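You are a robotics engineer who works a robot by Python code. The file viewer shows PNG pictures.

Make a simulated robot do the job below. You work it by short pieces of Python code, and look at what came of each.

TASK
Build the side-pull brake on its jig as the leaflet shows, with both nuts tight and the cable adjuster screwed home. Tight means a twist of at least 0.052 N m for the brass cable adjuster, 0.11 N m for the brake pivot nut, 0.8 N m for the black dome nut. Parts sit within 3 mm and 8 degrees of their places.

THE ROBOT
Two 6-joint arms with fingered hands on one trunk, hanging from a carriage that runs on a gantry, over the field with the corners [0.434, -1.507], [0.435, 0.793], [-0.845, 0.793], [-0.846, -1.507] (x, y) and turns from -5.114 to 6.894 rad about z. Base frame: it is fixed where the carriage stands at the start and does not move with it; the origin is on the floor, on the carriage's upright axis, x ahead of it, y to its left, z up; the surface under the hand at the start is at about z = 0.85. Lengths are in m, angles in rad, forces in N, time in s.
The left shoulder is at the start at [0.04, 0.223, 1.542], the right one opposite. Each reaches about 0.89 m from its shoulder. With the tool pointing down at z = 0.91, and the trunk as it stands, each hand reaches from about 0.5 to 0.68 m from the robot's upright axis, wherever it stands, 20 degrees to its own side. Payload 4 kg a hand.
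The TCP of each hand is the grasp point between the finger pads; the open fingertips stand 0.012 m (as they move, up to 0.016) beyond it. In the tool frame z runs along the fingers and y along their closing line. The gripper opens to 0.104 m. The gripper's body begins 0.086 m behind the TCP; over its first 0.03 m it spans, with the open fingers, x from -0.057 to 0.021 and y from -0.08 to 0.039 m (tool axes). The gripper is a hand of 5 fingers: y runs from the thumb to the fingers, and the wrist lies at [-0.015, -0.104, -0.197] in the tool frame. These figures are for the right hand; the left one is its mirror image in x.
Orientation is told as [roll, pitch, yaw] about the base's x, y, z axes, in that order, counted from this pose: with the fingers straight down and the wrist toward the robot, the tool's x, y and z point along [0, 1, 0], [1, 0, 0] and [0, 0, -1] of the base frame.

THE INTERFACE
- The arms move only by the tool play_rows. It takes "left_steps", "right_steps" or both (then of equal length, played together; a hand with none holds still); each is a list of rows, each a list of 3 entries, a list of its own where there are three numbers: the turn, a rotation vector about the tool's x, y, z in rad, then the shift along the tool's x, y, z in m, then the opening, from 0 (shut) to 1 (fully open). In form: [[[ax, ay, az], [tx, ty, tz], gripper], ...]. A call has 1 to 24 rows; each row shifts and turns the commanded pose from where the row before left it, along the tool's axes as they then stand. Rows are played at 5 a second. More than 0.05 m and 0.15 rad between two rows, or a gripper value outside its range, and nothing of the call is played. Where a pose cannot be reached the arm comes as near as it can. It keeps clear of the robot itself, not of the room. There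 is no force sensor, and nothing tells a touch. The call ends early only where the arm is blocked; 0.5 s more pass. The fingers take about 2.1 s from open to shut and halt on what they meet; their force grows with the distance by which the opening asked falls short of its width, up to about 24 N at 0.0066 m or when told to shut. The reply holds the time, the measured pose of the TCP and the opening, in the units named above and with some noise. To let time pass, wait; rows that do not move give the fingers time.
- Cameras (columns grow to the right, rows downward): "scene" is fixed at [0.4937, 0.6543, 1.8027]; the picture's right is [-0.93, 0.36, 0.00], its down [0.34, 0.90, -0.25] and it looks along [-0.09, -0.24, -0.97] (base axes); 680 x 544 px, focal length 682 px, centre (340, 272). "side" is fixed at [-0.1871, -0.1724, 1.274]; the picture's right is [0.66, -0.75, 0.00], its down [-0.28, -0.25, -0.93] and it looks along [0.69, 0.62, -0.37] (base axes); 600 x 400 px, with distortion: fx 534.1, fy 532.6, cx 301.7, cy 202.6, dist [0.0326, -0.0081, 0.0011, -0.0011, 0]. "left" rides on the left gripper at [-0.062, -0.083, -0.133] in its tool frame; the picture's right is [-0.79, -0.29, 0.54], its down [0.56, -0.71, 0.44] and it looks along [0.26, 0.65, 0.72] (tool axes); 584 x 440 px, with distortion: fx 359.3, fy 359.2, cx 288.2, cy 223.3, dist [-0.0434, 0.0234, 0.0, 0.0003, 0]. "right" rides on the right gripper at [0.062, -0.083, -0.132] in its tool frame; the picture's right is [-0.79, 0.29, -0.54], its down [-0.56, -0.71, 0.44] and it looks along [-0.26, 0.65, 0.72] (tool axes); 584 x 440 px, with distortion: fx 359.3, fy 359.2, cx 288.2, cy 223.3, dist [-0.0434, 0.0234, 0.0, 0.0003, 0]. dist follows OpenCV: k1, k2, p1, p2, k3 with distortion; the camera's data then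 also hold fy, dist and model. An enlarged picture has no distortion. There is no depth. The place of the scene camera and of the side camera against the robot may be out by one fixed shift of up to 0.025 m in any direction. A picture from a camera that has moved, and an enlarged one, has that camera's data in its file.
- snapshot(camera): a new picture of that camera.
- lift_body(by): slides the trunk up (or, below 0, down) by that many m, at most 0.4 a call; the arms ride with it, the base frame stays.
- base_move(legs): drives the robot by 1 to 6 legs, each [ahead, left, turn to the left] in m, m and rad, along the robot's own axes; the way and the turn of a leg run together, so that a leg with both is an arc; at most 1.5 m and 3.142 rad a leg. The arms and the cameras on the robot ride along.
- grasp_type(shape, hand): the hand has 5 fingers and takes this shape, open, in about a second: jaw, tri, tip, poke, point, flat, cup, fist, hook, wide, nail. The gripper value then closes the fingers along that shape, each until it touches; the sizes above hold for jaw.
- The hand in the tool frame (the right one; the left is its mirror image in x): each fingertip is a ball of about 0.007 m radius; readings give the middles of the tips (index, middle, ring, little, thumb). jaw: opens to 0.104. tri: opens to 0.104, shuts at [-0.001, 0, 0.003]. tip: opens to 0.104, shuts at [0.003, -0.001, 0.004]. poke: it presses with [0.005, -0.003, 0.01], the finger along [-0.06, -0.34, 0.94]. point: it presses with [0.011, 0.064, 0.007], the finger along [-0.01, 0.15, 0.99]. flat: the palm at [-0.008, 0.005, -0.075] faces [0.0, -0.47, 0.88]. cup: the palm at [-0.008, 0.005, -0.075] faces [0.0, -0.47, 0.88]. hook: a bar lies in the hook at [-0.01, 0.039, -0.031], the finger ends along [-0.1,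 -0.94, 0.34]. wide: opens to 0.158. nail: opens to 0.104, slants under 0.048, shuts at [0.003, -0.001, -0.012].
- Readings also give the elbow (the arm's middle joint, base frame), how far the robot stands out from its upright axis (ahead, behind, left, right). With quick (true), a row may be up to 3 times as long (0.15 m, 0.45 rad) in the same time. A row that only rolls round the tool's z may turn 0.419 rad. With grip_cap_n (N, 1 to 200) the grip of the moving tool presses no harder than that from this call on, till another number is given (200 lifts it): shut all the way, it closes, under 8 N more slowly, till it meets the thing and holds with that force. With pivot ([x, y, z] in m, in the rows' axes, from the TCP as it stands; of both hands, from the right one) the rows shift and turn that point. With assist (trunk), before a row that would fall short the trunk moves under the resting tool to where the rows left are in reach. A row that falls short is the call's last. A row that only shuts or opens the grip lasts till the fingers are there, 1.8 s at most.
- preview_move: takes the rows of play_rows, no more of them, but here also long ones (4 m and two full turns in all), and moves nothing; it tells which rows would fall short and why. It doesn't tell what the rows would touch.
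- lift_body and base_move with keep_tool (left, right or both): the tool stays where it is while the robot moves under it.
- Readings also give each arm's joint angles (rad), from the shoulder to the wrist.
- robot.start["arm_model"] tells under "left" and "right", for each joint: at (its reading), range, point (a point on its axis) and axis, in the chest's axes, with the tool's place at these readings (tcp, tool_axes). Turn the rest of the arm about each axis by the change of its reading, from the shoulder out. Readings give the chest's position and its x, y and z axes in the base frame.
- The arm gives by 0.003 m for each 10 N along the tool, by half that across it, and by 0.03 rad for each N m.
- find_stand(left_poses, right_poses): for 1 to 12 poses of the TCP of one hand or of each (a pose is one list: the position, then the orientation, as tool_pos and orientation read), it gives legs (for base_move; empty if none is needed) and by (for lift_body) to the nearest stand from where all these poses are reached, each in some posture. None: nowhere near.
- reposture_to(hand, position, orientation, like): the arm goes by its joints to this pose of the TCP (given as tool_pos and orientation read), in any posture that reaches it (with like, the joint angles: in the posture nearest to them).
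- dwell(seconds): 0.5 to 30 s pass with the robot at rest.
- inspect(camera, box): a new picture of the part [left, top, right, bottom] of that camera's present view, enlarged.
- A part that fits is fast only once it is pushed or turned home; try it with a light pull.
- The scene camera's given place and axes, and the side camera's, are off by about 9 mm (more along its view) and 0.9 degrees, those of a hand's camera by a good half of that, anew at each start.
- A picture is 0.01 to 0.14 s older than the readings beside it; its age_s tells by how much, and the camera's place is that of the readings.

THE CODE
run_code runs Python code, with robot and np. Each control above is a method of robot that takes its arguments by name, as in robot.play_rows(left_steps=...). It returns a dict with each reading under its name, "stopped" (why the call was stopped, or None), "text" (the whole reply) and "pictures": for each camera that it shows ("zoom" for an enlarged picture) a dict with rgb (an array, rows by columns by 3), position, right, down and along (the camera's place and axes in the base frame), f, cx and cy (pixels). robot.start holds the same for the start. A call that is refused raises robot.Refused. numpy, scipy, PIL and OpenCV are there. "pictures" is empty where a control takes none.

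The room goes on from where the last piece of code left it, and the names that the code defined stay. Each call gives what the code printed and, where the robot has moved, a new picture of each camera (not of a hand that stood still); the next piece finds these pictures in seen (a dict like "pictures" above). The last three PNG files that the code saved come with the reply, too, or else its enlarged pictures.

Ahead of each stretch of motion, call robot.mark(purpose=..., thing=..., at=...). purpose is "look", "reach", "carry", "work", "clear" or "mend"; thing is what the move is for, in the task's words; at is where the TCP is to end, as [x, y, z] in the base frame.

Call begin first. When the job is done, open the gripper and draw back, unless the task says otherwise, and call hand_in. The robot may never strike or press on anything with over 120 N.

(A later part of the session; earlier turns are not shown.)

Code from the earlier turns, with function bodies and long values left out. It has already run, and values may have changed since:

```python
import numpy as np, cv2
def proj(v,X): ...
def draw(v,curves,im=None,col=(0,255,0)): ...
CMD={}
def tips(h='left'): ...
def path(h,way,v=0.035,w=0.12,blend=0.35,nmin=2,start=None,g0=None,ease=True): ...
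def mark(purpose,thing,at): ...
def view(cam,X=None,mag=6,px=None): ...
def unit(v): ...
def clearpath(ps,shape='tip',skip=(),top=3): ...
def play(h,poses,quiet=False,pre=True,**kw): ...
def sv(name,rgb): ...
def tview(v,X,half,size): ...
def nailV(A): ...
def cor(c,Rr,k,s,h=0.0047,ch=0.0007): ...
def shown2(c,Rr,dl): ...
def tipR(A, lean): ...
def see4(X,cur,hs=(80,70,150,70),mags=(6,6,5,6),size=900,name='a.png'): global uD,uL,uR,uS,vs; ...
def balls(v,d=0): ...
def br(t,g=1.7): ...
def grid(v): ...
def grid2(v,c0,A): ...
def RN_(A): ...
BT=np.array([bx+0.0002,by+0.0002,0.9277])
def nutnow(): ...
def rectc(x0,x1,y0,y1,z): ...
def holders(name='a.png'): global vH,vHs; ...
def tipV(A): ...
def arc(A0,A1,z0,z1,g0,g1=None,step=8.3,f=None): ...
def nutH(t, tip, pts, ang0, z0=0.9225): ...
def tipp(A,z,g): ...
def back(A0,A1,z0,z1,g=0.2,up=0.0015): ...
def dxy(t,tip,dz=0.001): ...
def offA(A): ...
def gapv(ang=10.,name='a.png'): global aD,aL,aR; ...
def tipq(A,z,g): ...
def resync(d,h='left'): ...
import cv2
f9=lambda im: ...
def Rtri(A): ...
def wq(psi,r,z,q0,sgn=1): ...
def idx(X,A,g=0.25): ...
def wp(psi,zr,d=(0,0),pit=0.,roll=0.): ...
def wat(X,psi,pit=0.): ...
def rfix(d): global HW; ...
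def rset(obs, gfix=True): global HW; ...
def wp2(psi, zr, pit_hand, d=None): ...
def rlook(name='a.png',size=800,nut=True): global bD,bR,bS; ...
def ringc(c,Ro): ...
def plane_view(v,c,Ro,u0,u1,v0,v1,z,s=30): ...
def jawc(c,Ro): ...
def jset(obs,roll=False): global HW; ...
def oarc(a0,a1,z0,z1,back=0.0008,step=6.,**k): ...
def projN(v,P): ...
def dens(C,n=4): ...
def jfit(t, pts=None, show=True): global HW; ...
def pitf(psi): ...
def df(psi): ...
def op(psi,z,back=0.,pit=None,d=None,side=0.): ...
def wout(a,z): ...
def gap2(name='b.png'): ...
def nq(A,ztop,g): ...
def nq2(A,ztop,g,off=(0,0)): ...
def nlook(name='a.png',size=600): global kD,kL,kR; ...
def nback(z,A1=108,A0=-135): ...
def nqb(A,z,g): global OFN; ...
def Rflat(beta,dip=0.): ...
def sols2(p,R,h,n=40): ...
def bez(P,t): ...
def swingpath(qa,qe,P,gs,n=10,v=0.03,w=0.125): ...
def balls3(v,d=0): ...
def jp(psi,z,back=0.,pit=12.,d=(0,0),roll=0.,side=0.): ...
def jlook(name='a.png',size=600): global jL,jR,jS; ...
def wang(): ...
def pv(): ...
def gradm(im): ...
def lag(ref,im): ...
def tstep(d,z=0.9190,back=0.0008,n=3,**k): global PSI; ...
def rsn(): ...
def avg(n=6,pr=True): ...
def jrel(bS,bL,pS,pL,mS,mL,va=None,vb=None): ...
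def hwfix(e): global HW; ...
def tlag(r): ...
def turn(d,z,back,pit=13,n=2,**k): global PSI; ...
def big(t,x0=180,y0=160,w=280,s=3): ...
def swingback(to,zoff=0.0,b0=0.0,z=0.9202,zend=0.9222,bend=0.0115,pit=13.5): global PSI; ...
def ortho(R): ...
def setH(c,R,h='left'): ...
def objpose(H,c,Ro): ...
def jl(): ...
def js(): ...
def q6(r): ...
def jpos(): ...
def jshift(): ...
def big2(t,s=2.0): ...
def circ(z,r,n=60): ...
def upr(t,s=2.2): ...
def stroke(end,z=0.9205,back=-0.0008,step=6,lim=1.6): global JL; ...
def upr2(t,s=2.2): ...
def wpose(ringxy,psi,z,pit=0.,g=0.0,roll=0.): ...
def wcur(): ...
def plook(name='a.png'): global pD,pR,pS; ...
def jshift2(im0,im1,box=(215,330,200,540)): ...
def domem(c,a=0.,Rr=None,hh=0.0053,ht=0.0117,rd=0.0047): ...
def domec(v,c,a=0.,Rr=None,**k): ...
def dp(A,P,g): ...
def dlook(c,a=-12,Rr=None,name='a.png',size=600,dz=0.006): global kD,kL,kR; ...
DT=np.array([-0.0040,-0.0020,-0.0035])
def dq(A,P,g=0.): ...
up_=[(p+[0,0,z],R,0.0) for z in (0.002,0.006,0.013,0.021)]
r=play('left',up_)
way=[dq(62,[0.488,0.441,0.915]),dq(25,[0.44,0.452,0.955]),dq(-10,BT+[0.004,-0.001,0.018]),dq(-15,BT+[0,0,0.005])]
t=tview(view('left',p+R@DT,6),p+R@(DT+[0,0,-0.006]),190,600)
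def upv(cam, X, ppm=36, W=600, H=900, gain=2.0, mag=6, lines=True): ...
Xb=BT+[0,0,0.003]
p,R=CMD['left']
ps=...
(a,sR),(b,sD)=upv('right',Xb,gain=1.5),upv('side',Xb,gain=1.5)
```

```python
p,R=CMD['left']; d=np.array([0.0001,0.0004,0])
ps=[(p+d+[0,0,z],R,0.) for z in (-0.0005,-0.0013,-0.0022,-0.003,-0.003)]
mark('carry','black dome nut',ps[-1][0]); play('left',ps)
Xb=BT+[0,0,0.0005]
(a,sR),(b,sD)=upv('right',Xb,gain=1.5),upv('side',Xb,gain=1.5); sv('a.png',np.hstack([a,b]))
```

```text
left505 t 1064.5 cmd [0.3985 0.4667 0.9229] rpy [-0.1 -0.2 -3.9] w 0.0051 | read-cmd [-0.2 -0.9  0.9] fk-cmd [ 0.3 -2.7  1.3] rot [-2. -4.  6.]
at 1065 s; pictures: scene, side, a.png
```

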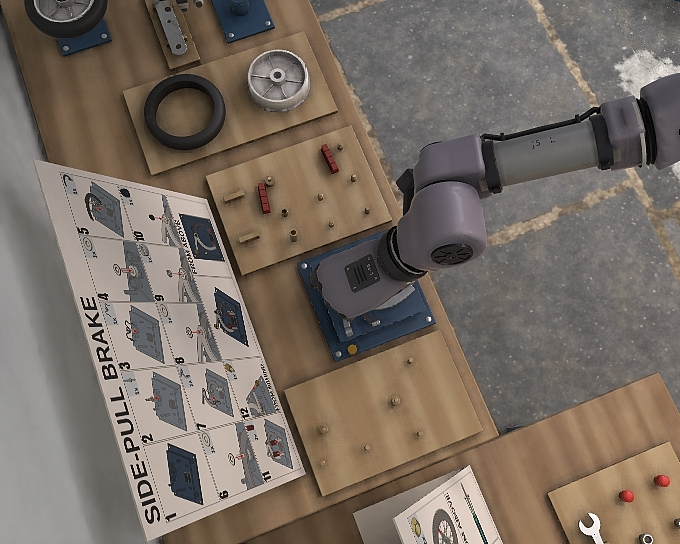

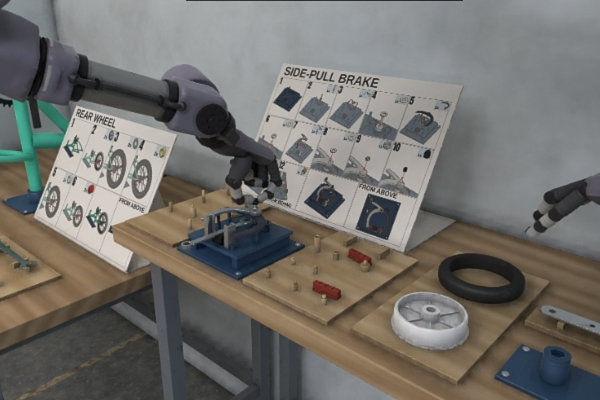

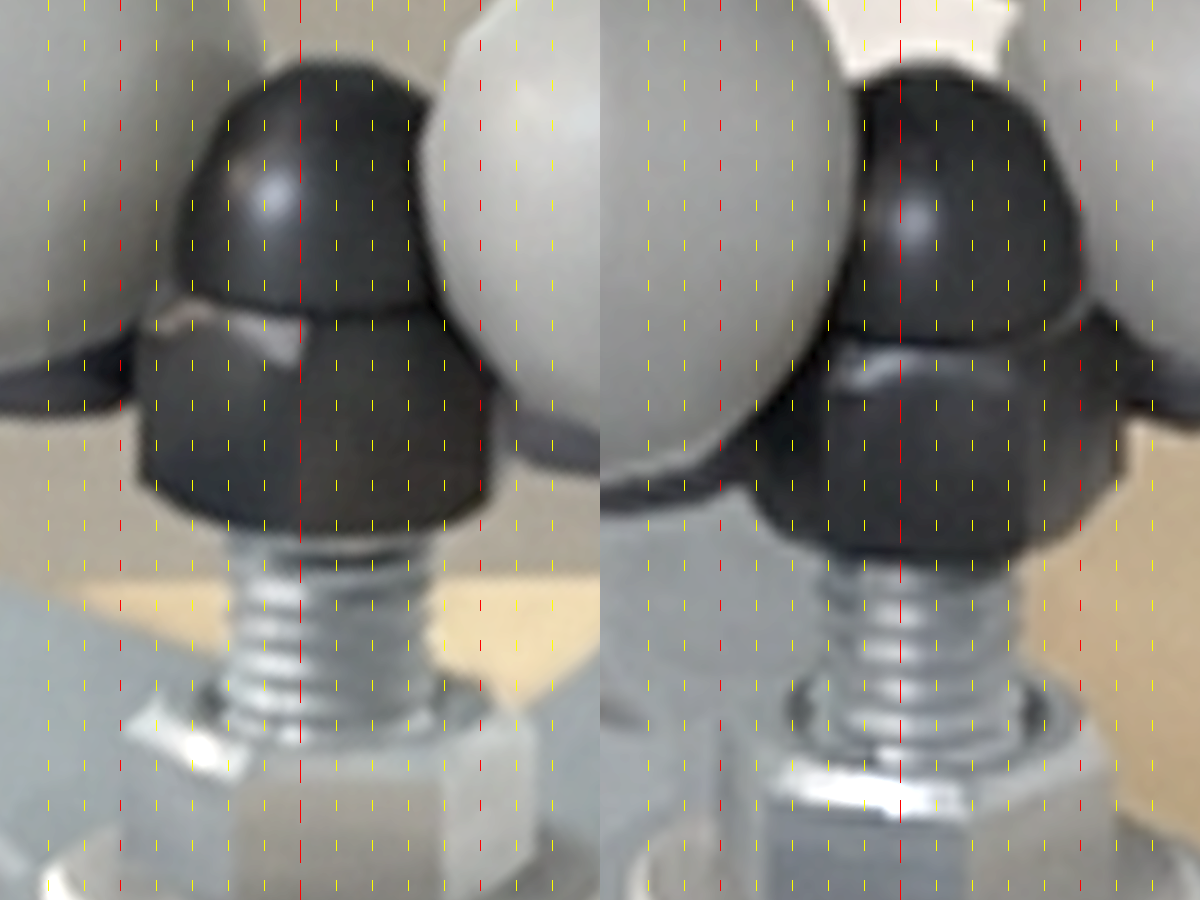

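```python
p,R=CMD['left']
ps=[(p+[0.0002,0.0006,0.0005],R,0.),(p+[0.0003,0.0011,0.0003],R,0.),(p+[0.0003,0.0012,-0.0002],R,0.),(p+[0.0003,0.0012,-0.0002],R,0.)]
mark('carry','black dome nut',ps[-1][0]); play('left',ps)
(a,sR),(b,sD)=upv('right',Xb,gain=1.5),upv('side',Xb,gain=1.5); sv('a.png',np.hstack([a,b]))
```

```text
left506 t 1065.4 cmd [0.3988 0.4679 0.9227] rpy [-0.2 -0.2 -3.8] w 0.0058 | read-cmd [-2.5 -0.1  0.9] fk-cmd [ 0.4 -2.4  2. ] rot [-3. -3.  8.]
at 1065 s; pictures: scene, side, a.png
```

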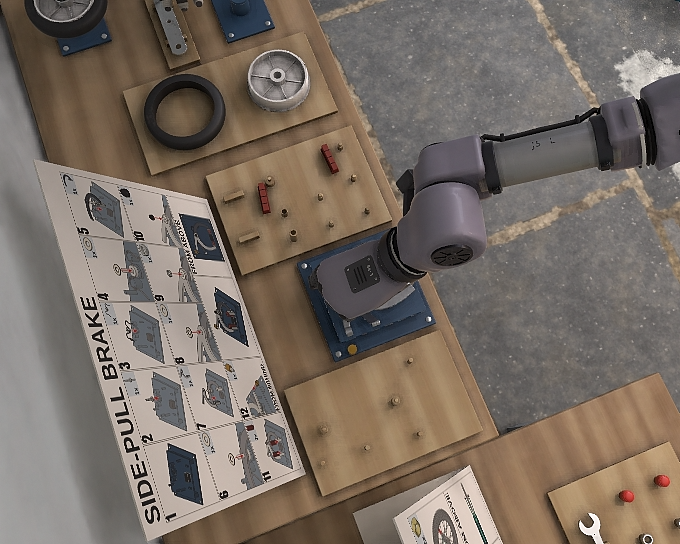

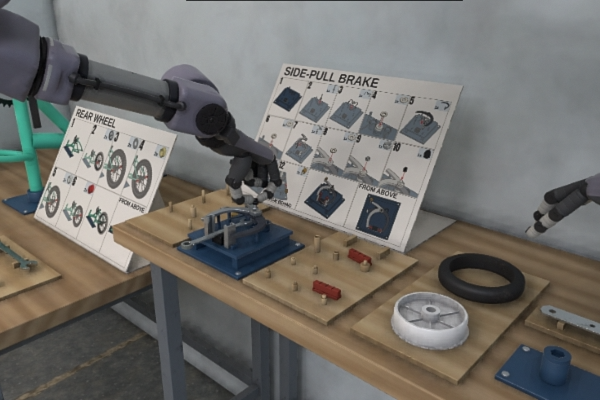

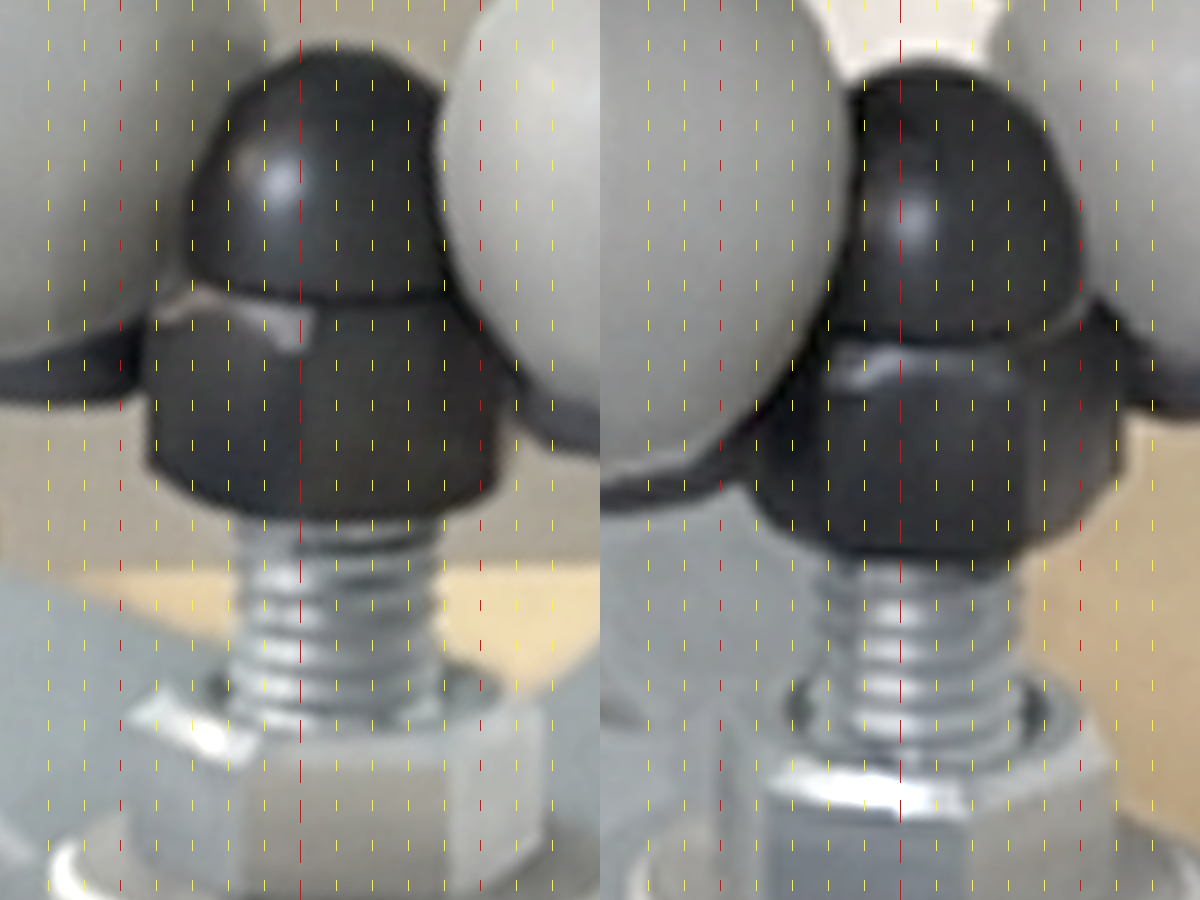

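```python
DB=np.array([BT[0]+0.0006,BT[1]+0.0002,0.9271])
dlook(DB,a=-103,dz=0.003); print(tips('left')[[0,4]])
```

```text
[[-0.0066  0.007  -0.0122]
 [-0.0005 -0.0124 -0.0144]]
at 1065 s; pictures: a.png
```

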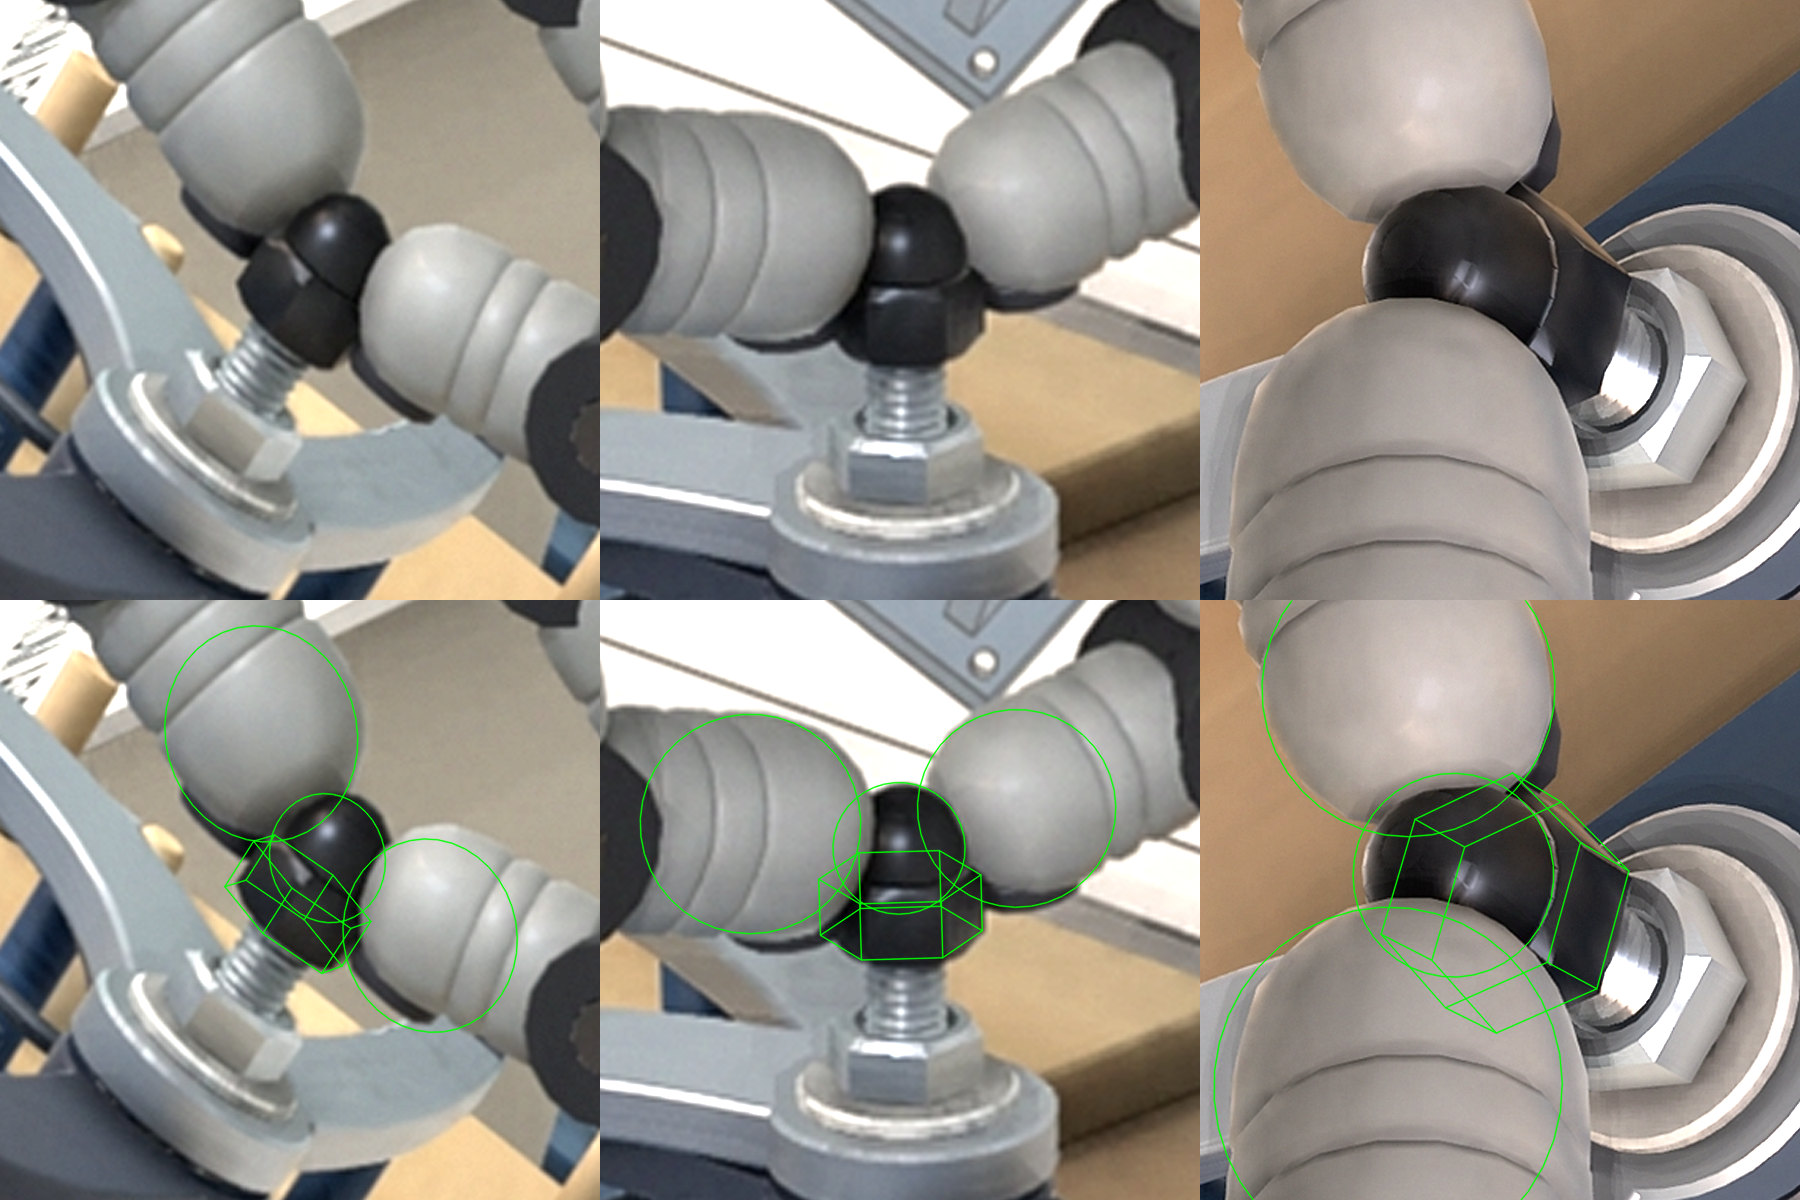

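```python
AX=np.array([0.3961,0.4633])
def dz_(A,z,g): return dq(A,[AX[0],AX[1],z],g)
ps=arc(-15,-135,0.9262,0.9258,0.0,f=dz_,step=8.3); ps+=[ps[-1]]
print(clearpath(ps,'nail',skip=('dome','bolt')))
mark('work','black dome nut',ps[-1][0]); play('left',ps)
(a,sR),(b,sD)=upv('right',Xb,gain=1.5),upv('side',Xb,gain=1.5); sv('b.png',np.hstack([a,b])); dlook(DB,a=-223,dz=0.003)
```

```text
[(9.4, 'thumb', 'lt0', 4), (9.4, 'thumb', 'lt1', 5), (10.0, 'thumb', 'lev', 7)]
left507 t 1069.0 cmd [0.3983 0.4594 0.9223] rpy [  -0.2   -0.2 -123.6] w 0.0058 | read-cmd [-1.  -0.5  1.5] fk-cmd [ 0.1 -2.   2.3] rot [-2.  5. 11.]
at 1069 s; pictures: scene, left, side, b.png, a.png
```

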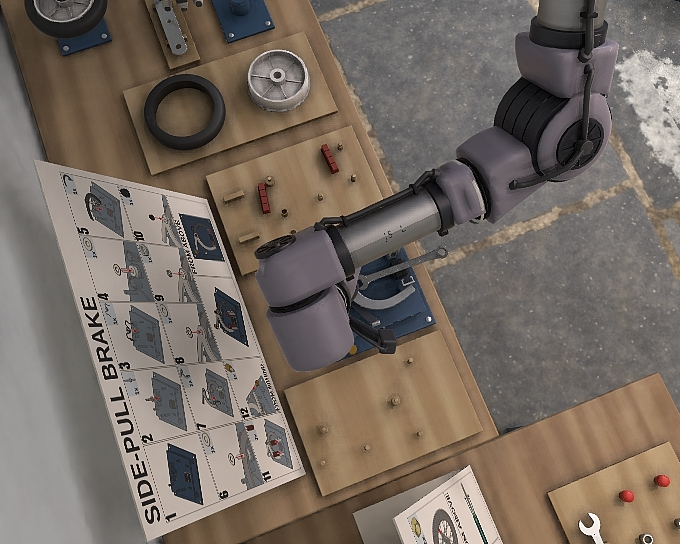

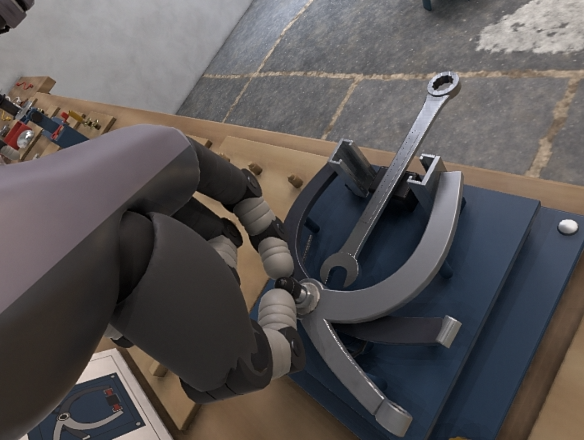

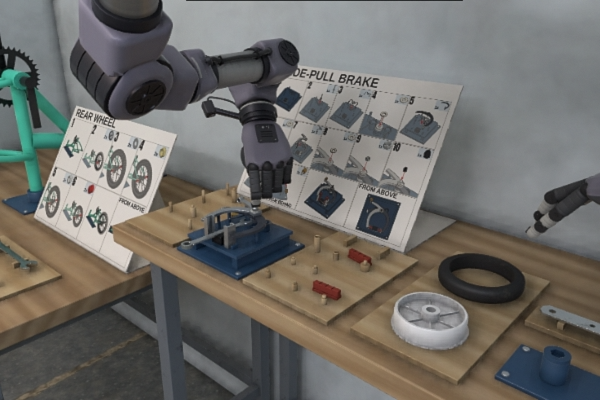

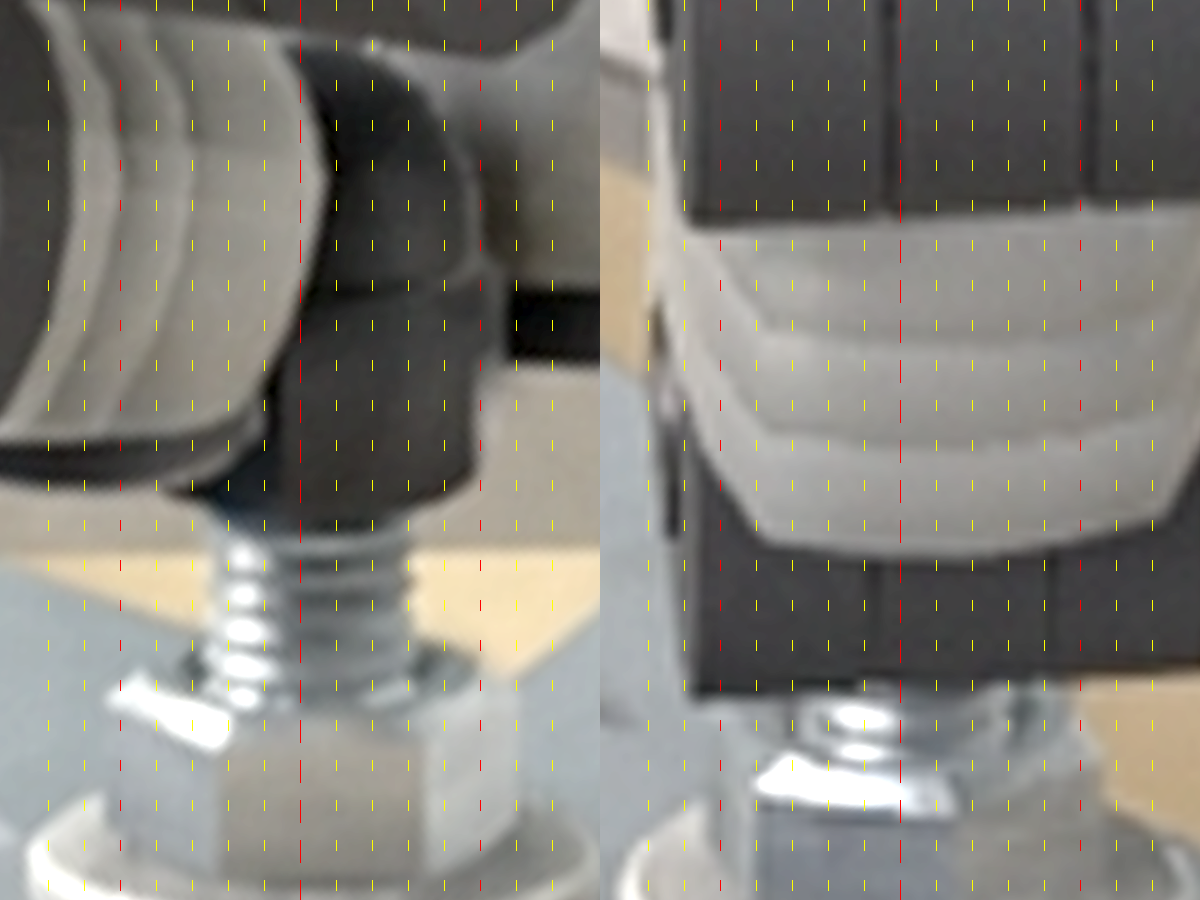

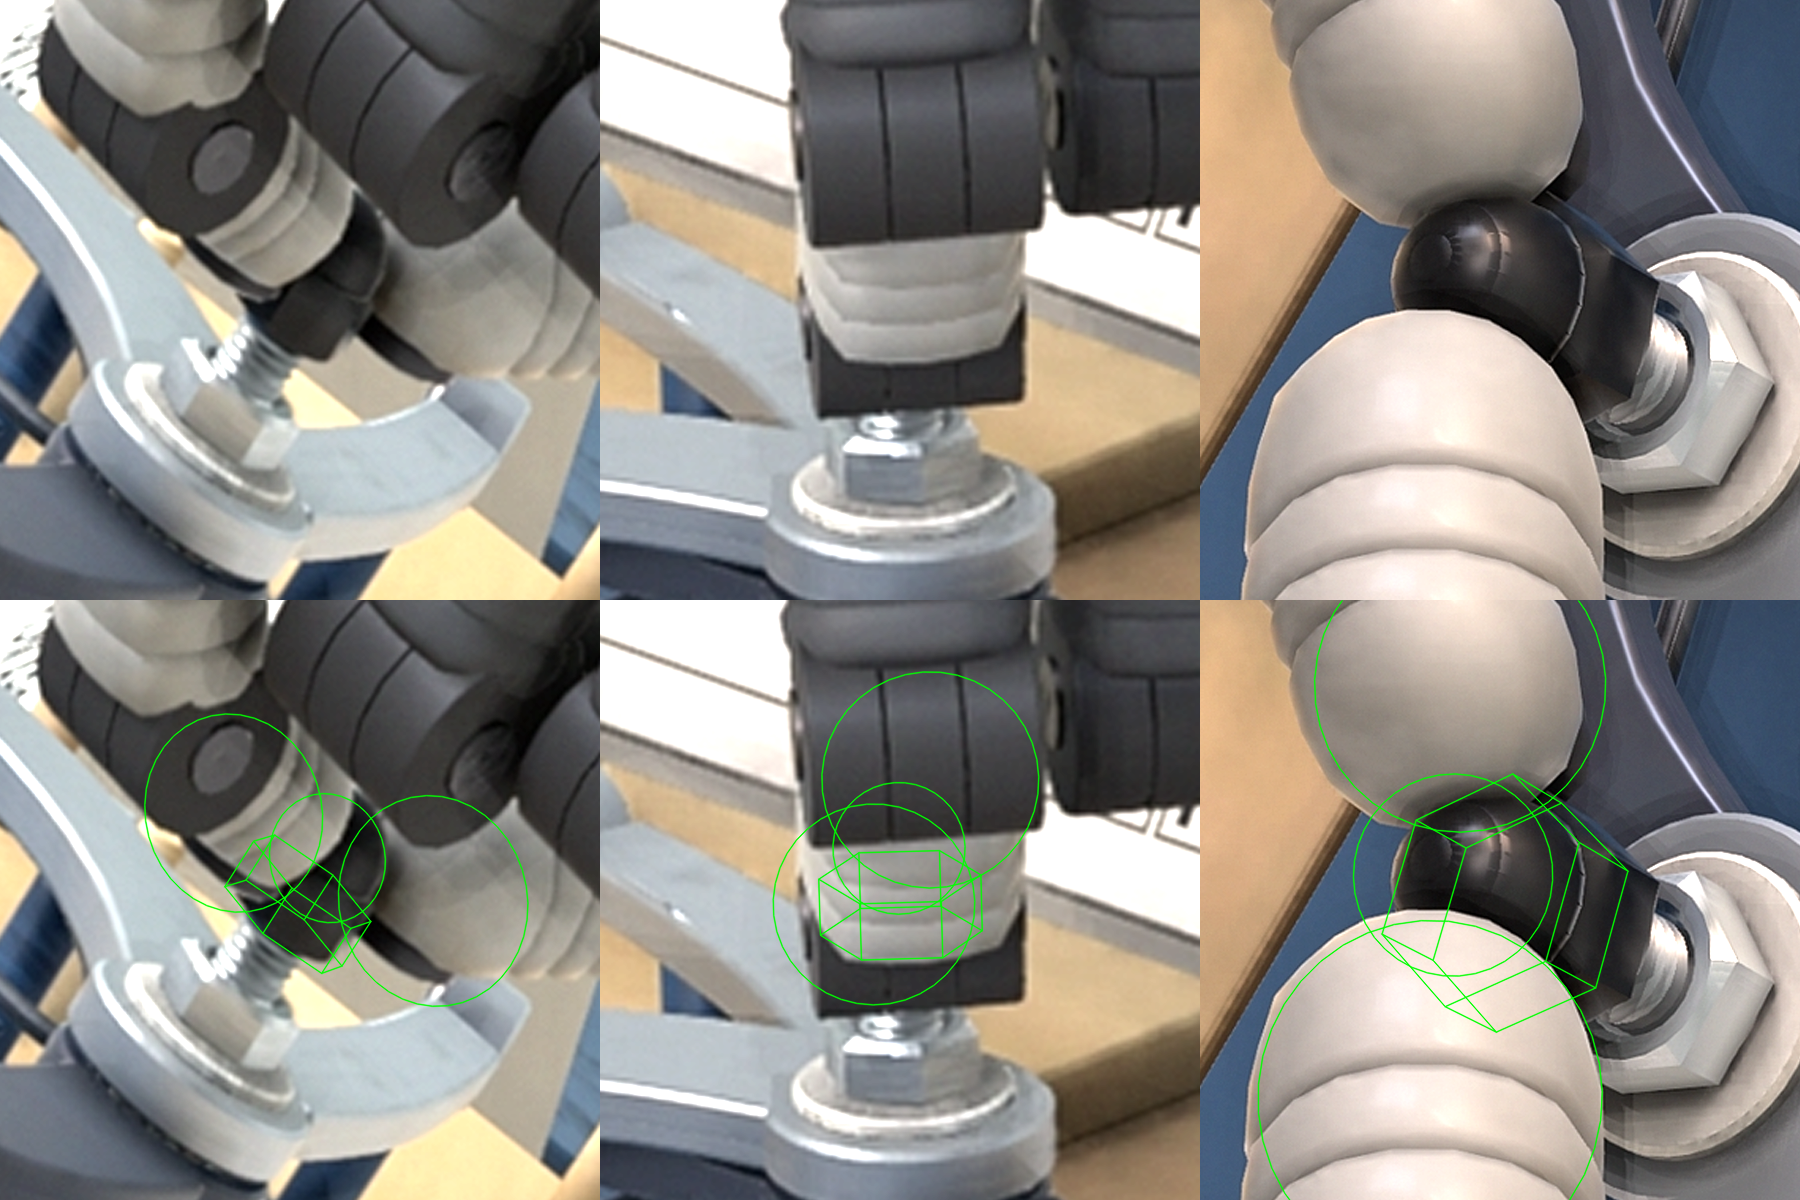

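```python
mark('work','black dome nut',dz_(108,0.9268,0.15)[0])
play('left',[dz_(-135,0.9272,0.0),dz_(-135,0.9272,0.15),dz_(-135,0.9272,0.15)],grip_cap_n=200)
(a,sR)=upv('right',Xb,gain=1.5); p,R=CMD['left']; t=tview(view('left',DB,6),DB+[0,0,0.003],190,900)
sv('b.png',np.hstack([a,draw(br(t,1.8),[])]))
```

```text
left508 t 1070.8 cmd [0.3983 0.4594 0.9237] rpy [  -0.1   -0.3 -123.6] w 0.0159 | read-cmd [-1.3 -0.2 -0.1] fk-cmd [-0.9 -0.9  0.1] rot [-3.  4. 11.]
at 1071 s; pictures: scene, left, side, b.png
```

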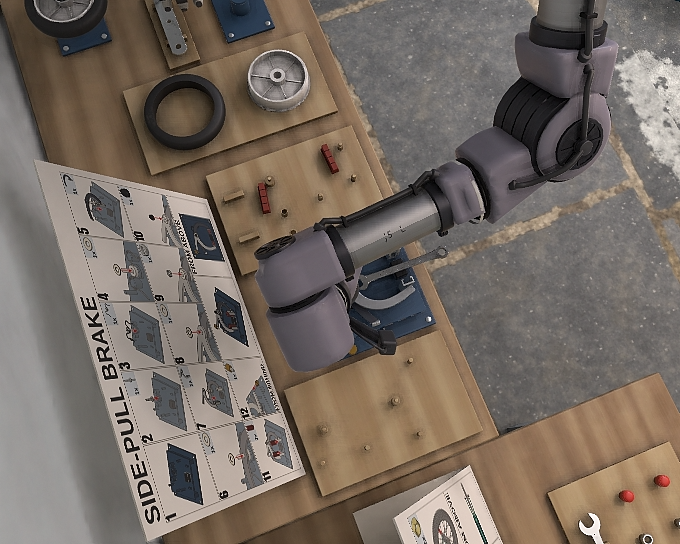

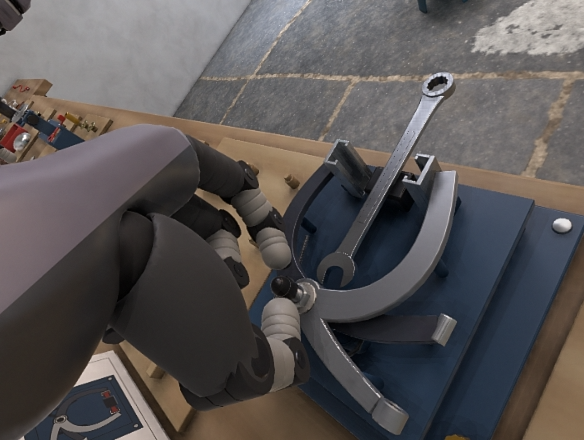

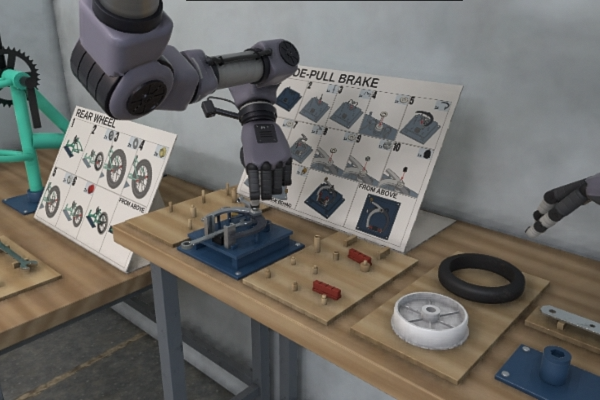

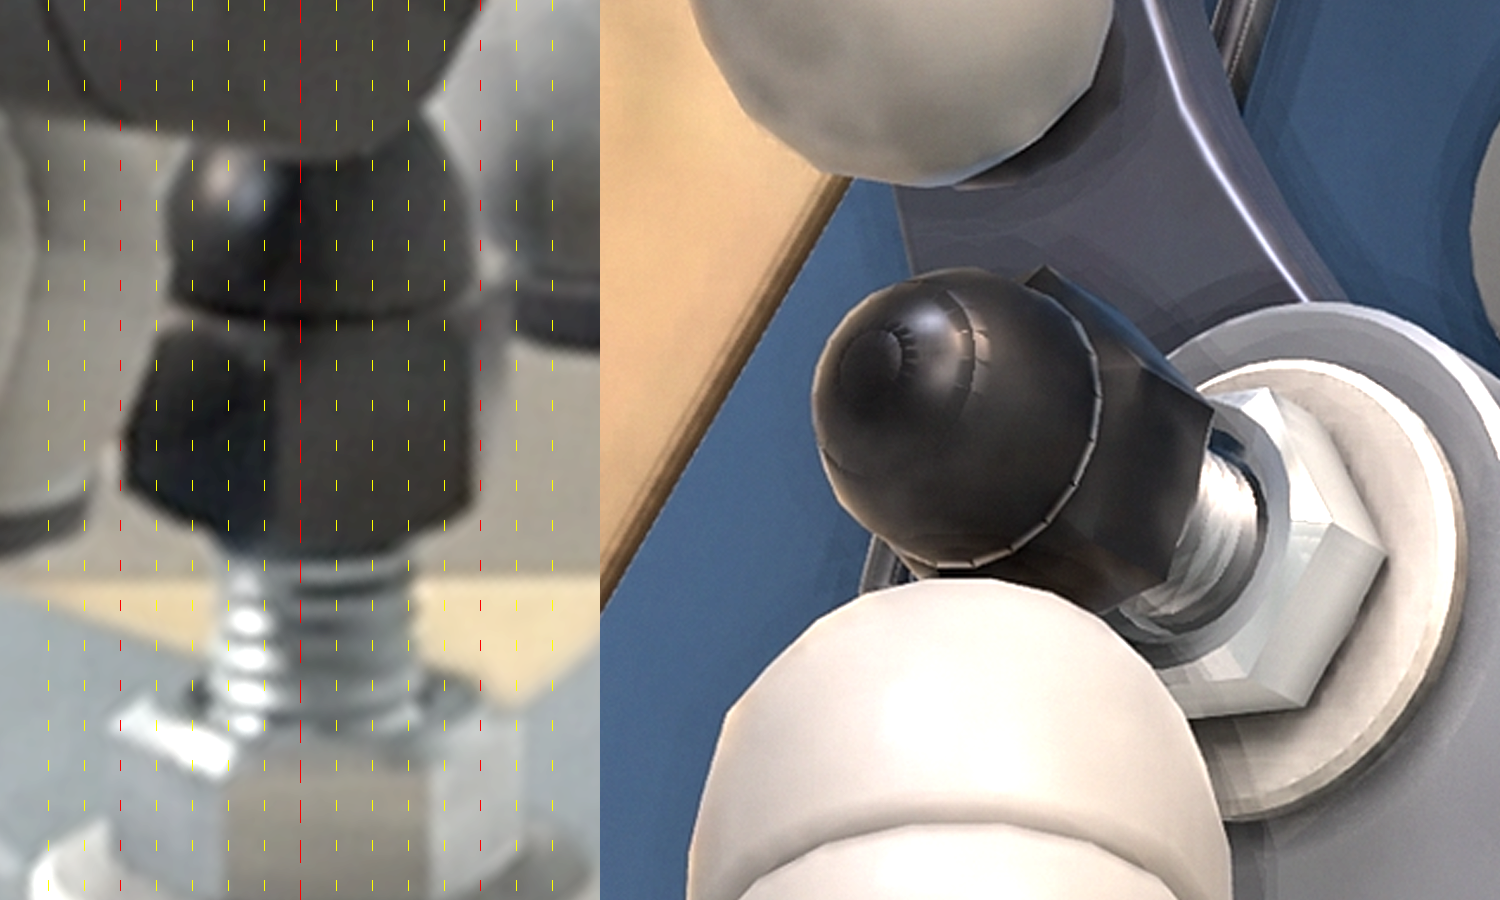

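```python
AX=np.array([0.3960,0.4630]); ZD=0.9258; GAP=[]
def dback(z,A1=108,A0=-135):
    ps=arc(A0,A1,z+0.0008,z+0.0008,0.15,f=dz_,step=8.4); ps[-1]=dz_(A1,z+0.0003,0.15)
    return play('left',ps+[dz_(A1,z,0.15)],True)
def dstroke(z,A1=108,A0=-135,cap=10,adv=None):
    r=play('left',[dz_(A1,z,0.0)],True,grip_cap_n=cap); w0=r['left_width']
    adv=(A1-A0)/360*0.001 if adv is None else adv
    r=play('left',arc(A1,A0,z,z-adv,0.0,f=dz_,step=8.3)); t=tview(view('left',DB,6),np.array([DB[0],DB[1],z+0.003]),190,450)
    play('left',[dz_(A0,z-adv+0.0008,0.15)],True,grip_cap_n=200)
    a,_=upv('right',BT+[0,0,-0.002],gain=1.5,W=450,H=700); GAP.append(np.vstack([a,draw(br(t,1.8),[])])); print('w',w0,r['left_width'])
    return z-adv
mark('work','black dome nut',dz_(-135,ZD,0)[0])
dback(ZD); ZD=dstroke(ZD); sv('b.png',np.hstack(GAP[-4:]))
```

```text
left513 t 1086.3 cmd [0.3982 0.4591 0.9216] rpy [   0.1   -0.2 -124. ] w 0.0043 | read-cmd [-1.2 -0.6  0.7] fk-cmd [-0.6 -2.1  1.6] rot [-4.  1.  4.] 
w 0.0063 0.0043
at 1088 s; pictures: scene, side, b.png
```

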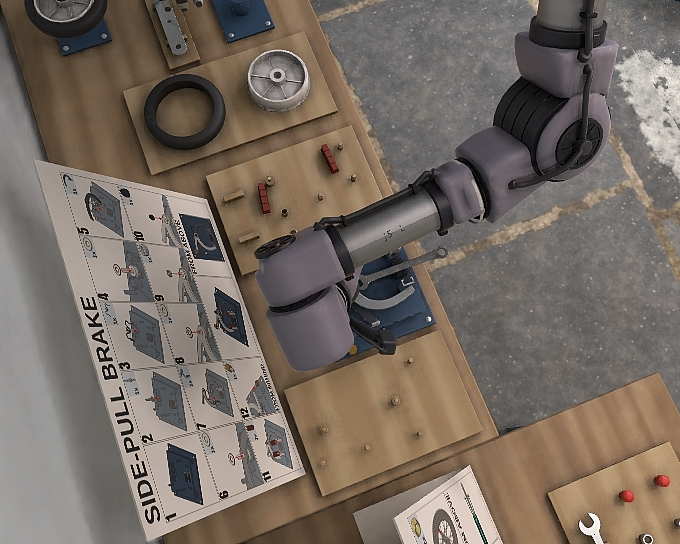

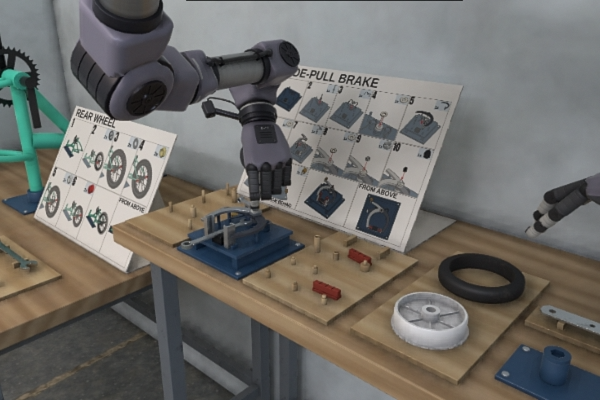

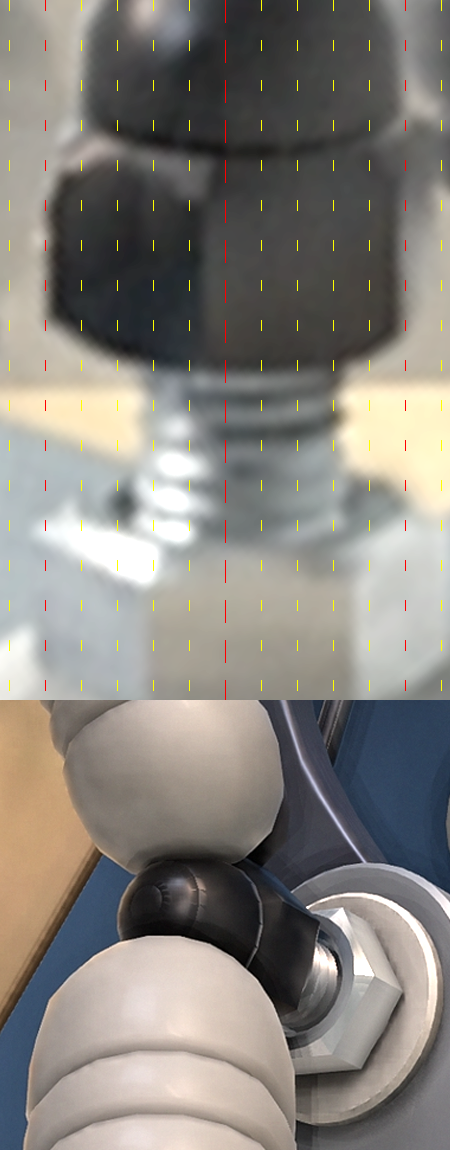

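```python
def two():
    (a,_),(b,_)=upv('right',BT+[0,0,0.0005],gain=1.5,W=450,H=800),upv('side',BT+[0,0,0.0005],gain=1.5,W=450,H=800); return np.vstack([a,b])
ZD=0.9255
mark('work','black dome nut',dz_(-35,ZD,0)[0])
dback(ZD,A1=-5); I0=two(); sv('b.png',np.hstack([I0[:800],I0[800:]]))
```

```text
at 1092 s; pictures: scene, left, side, b.png
```

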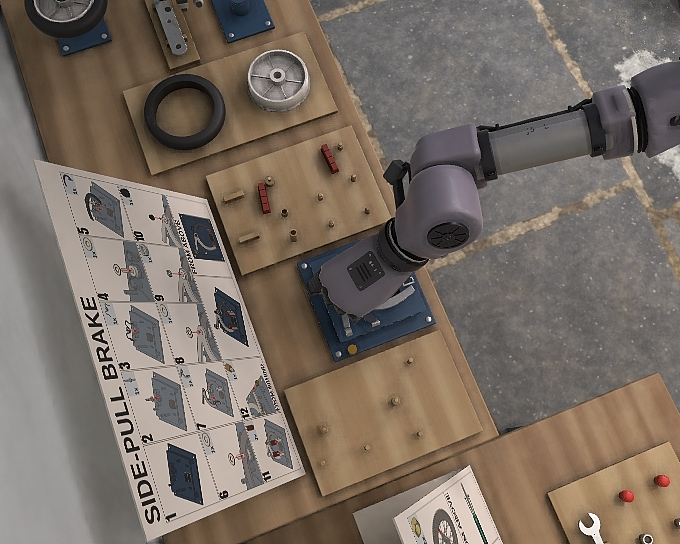

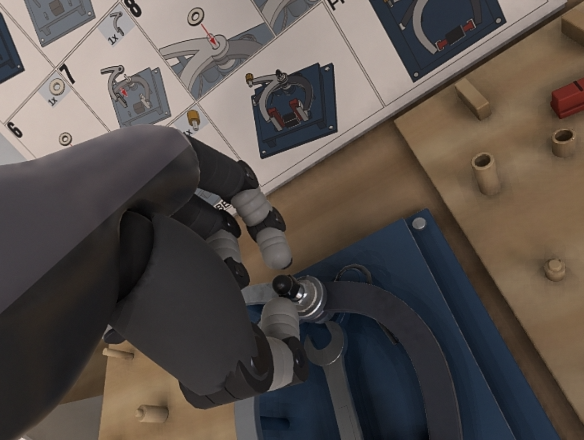

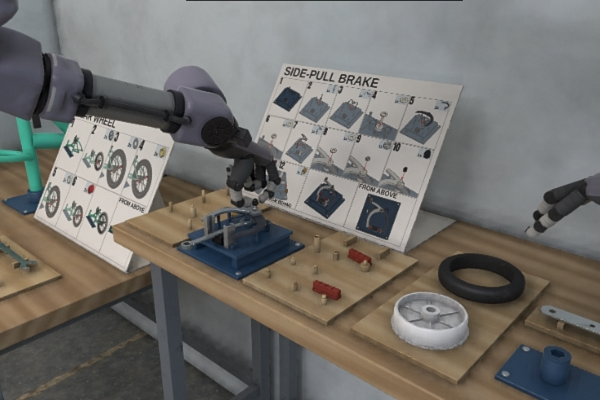

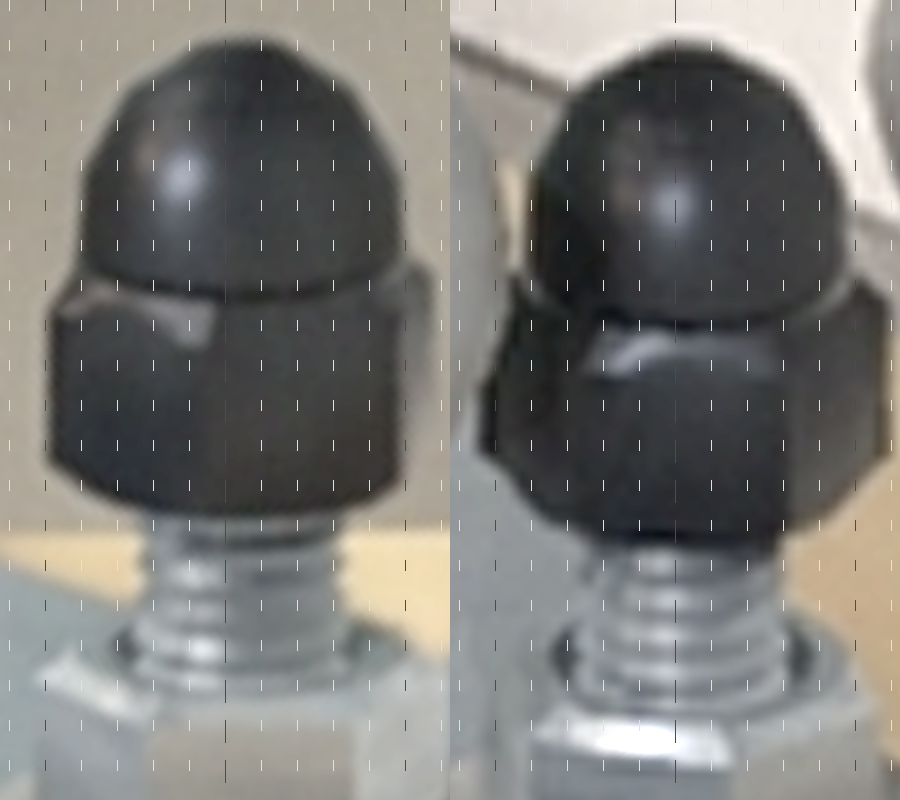

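```python
r=play('left',[dz_(-5,ZD,0.0)],True,grip_cap_n=10); I1=two()
r=play('left',arc(-5,-35,ZD,ZD-0.0001,0.0,f=dz_,step=8.3)); I2=two()
sv('b.png',np.vstack([np.hstack([I[:800] for I in (I0,I1,I2)]),np.hstack([I[800:] for I in (I0,I1,I2)])]))
```

```text
left517 t 1094.6 cmd [0.3995 0.4658 0.9219] rpy [  0.3  -0.2 -24.1] w 0.0049 | read-cmd [-2.9  0.2  2. ] fk-cmd [-0.6 -1.2  1.6] rot [ 3. -5.  2.]
at 1095 s; pictures: scene, left, side, b.png
```

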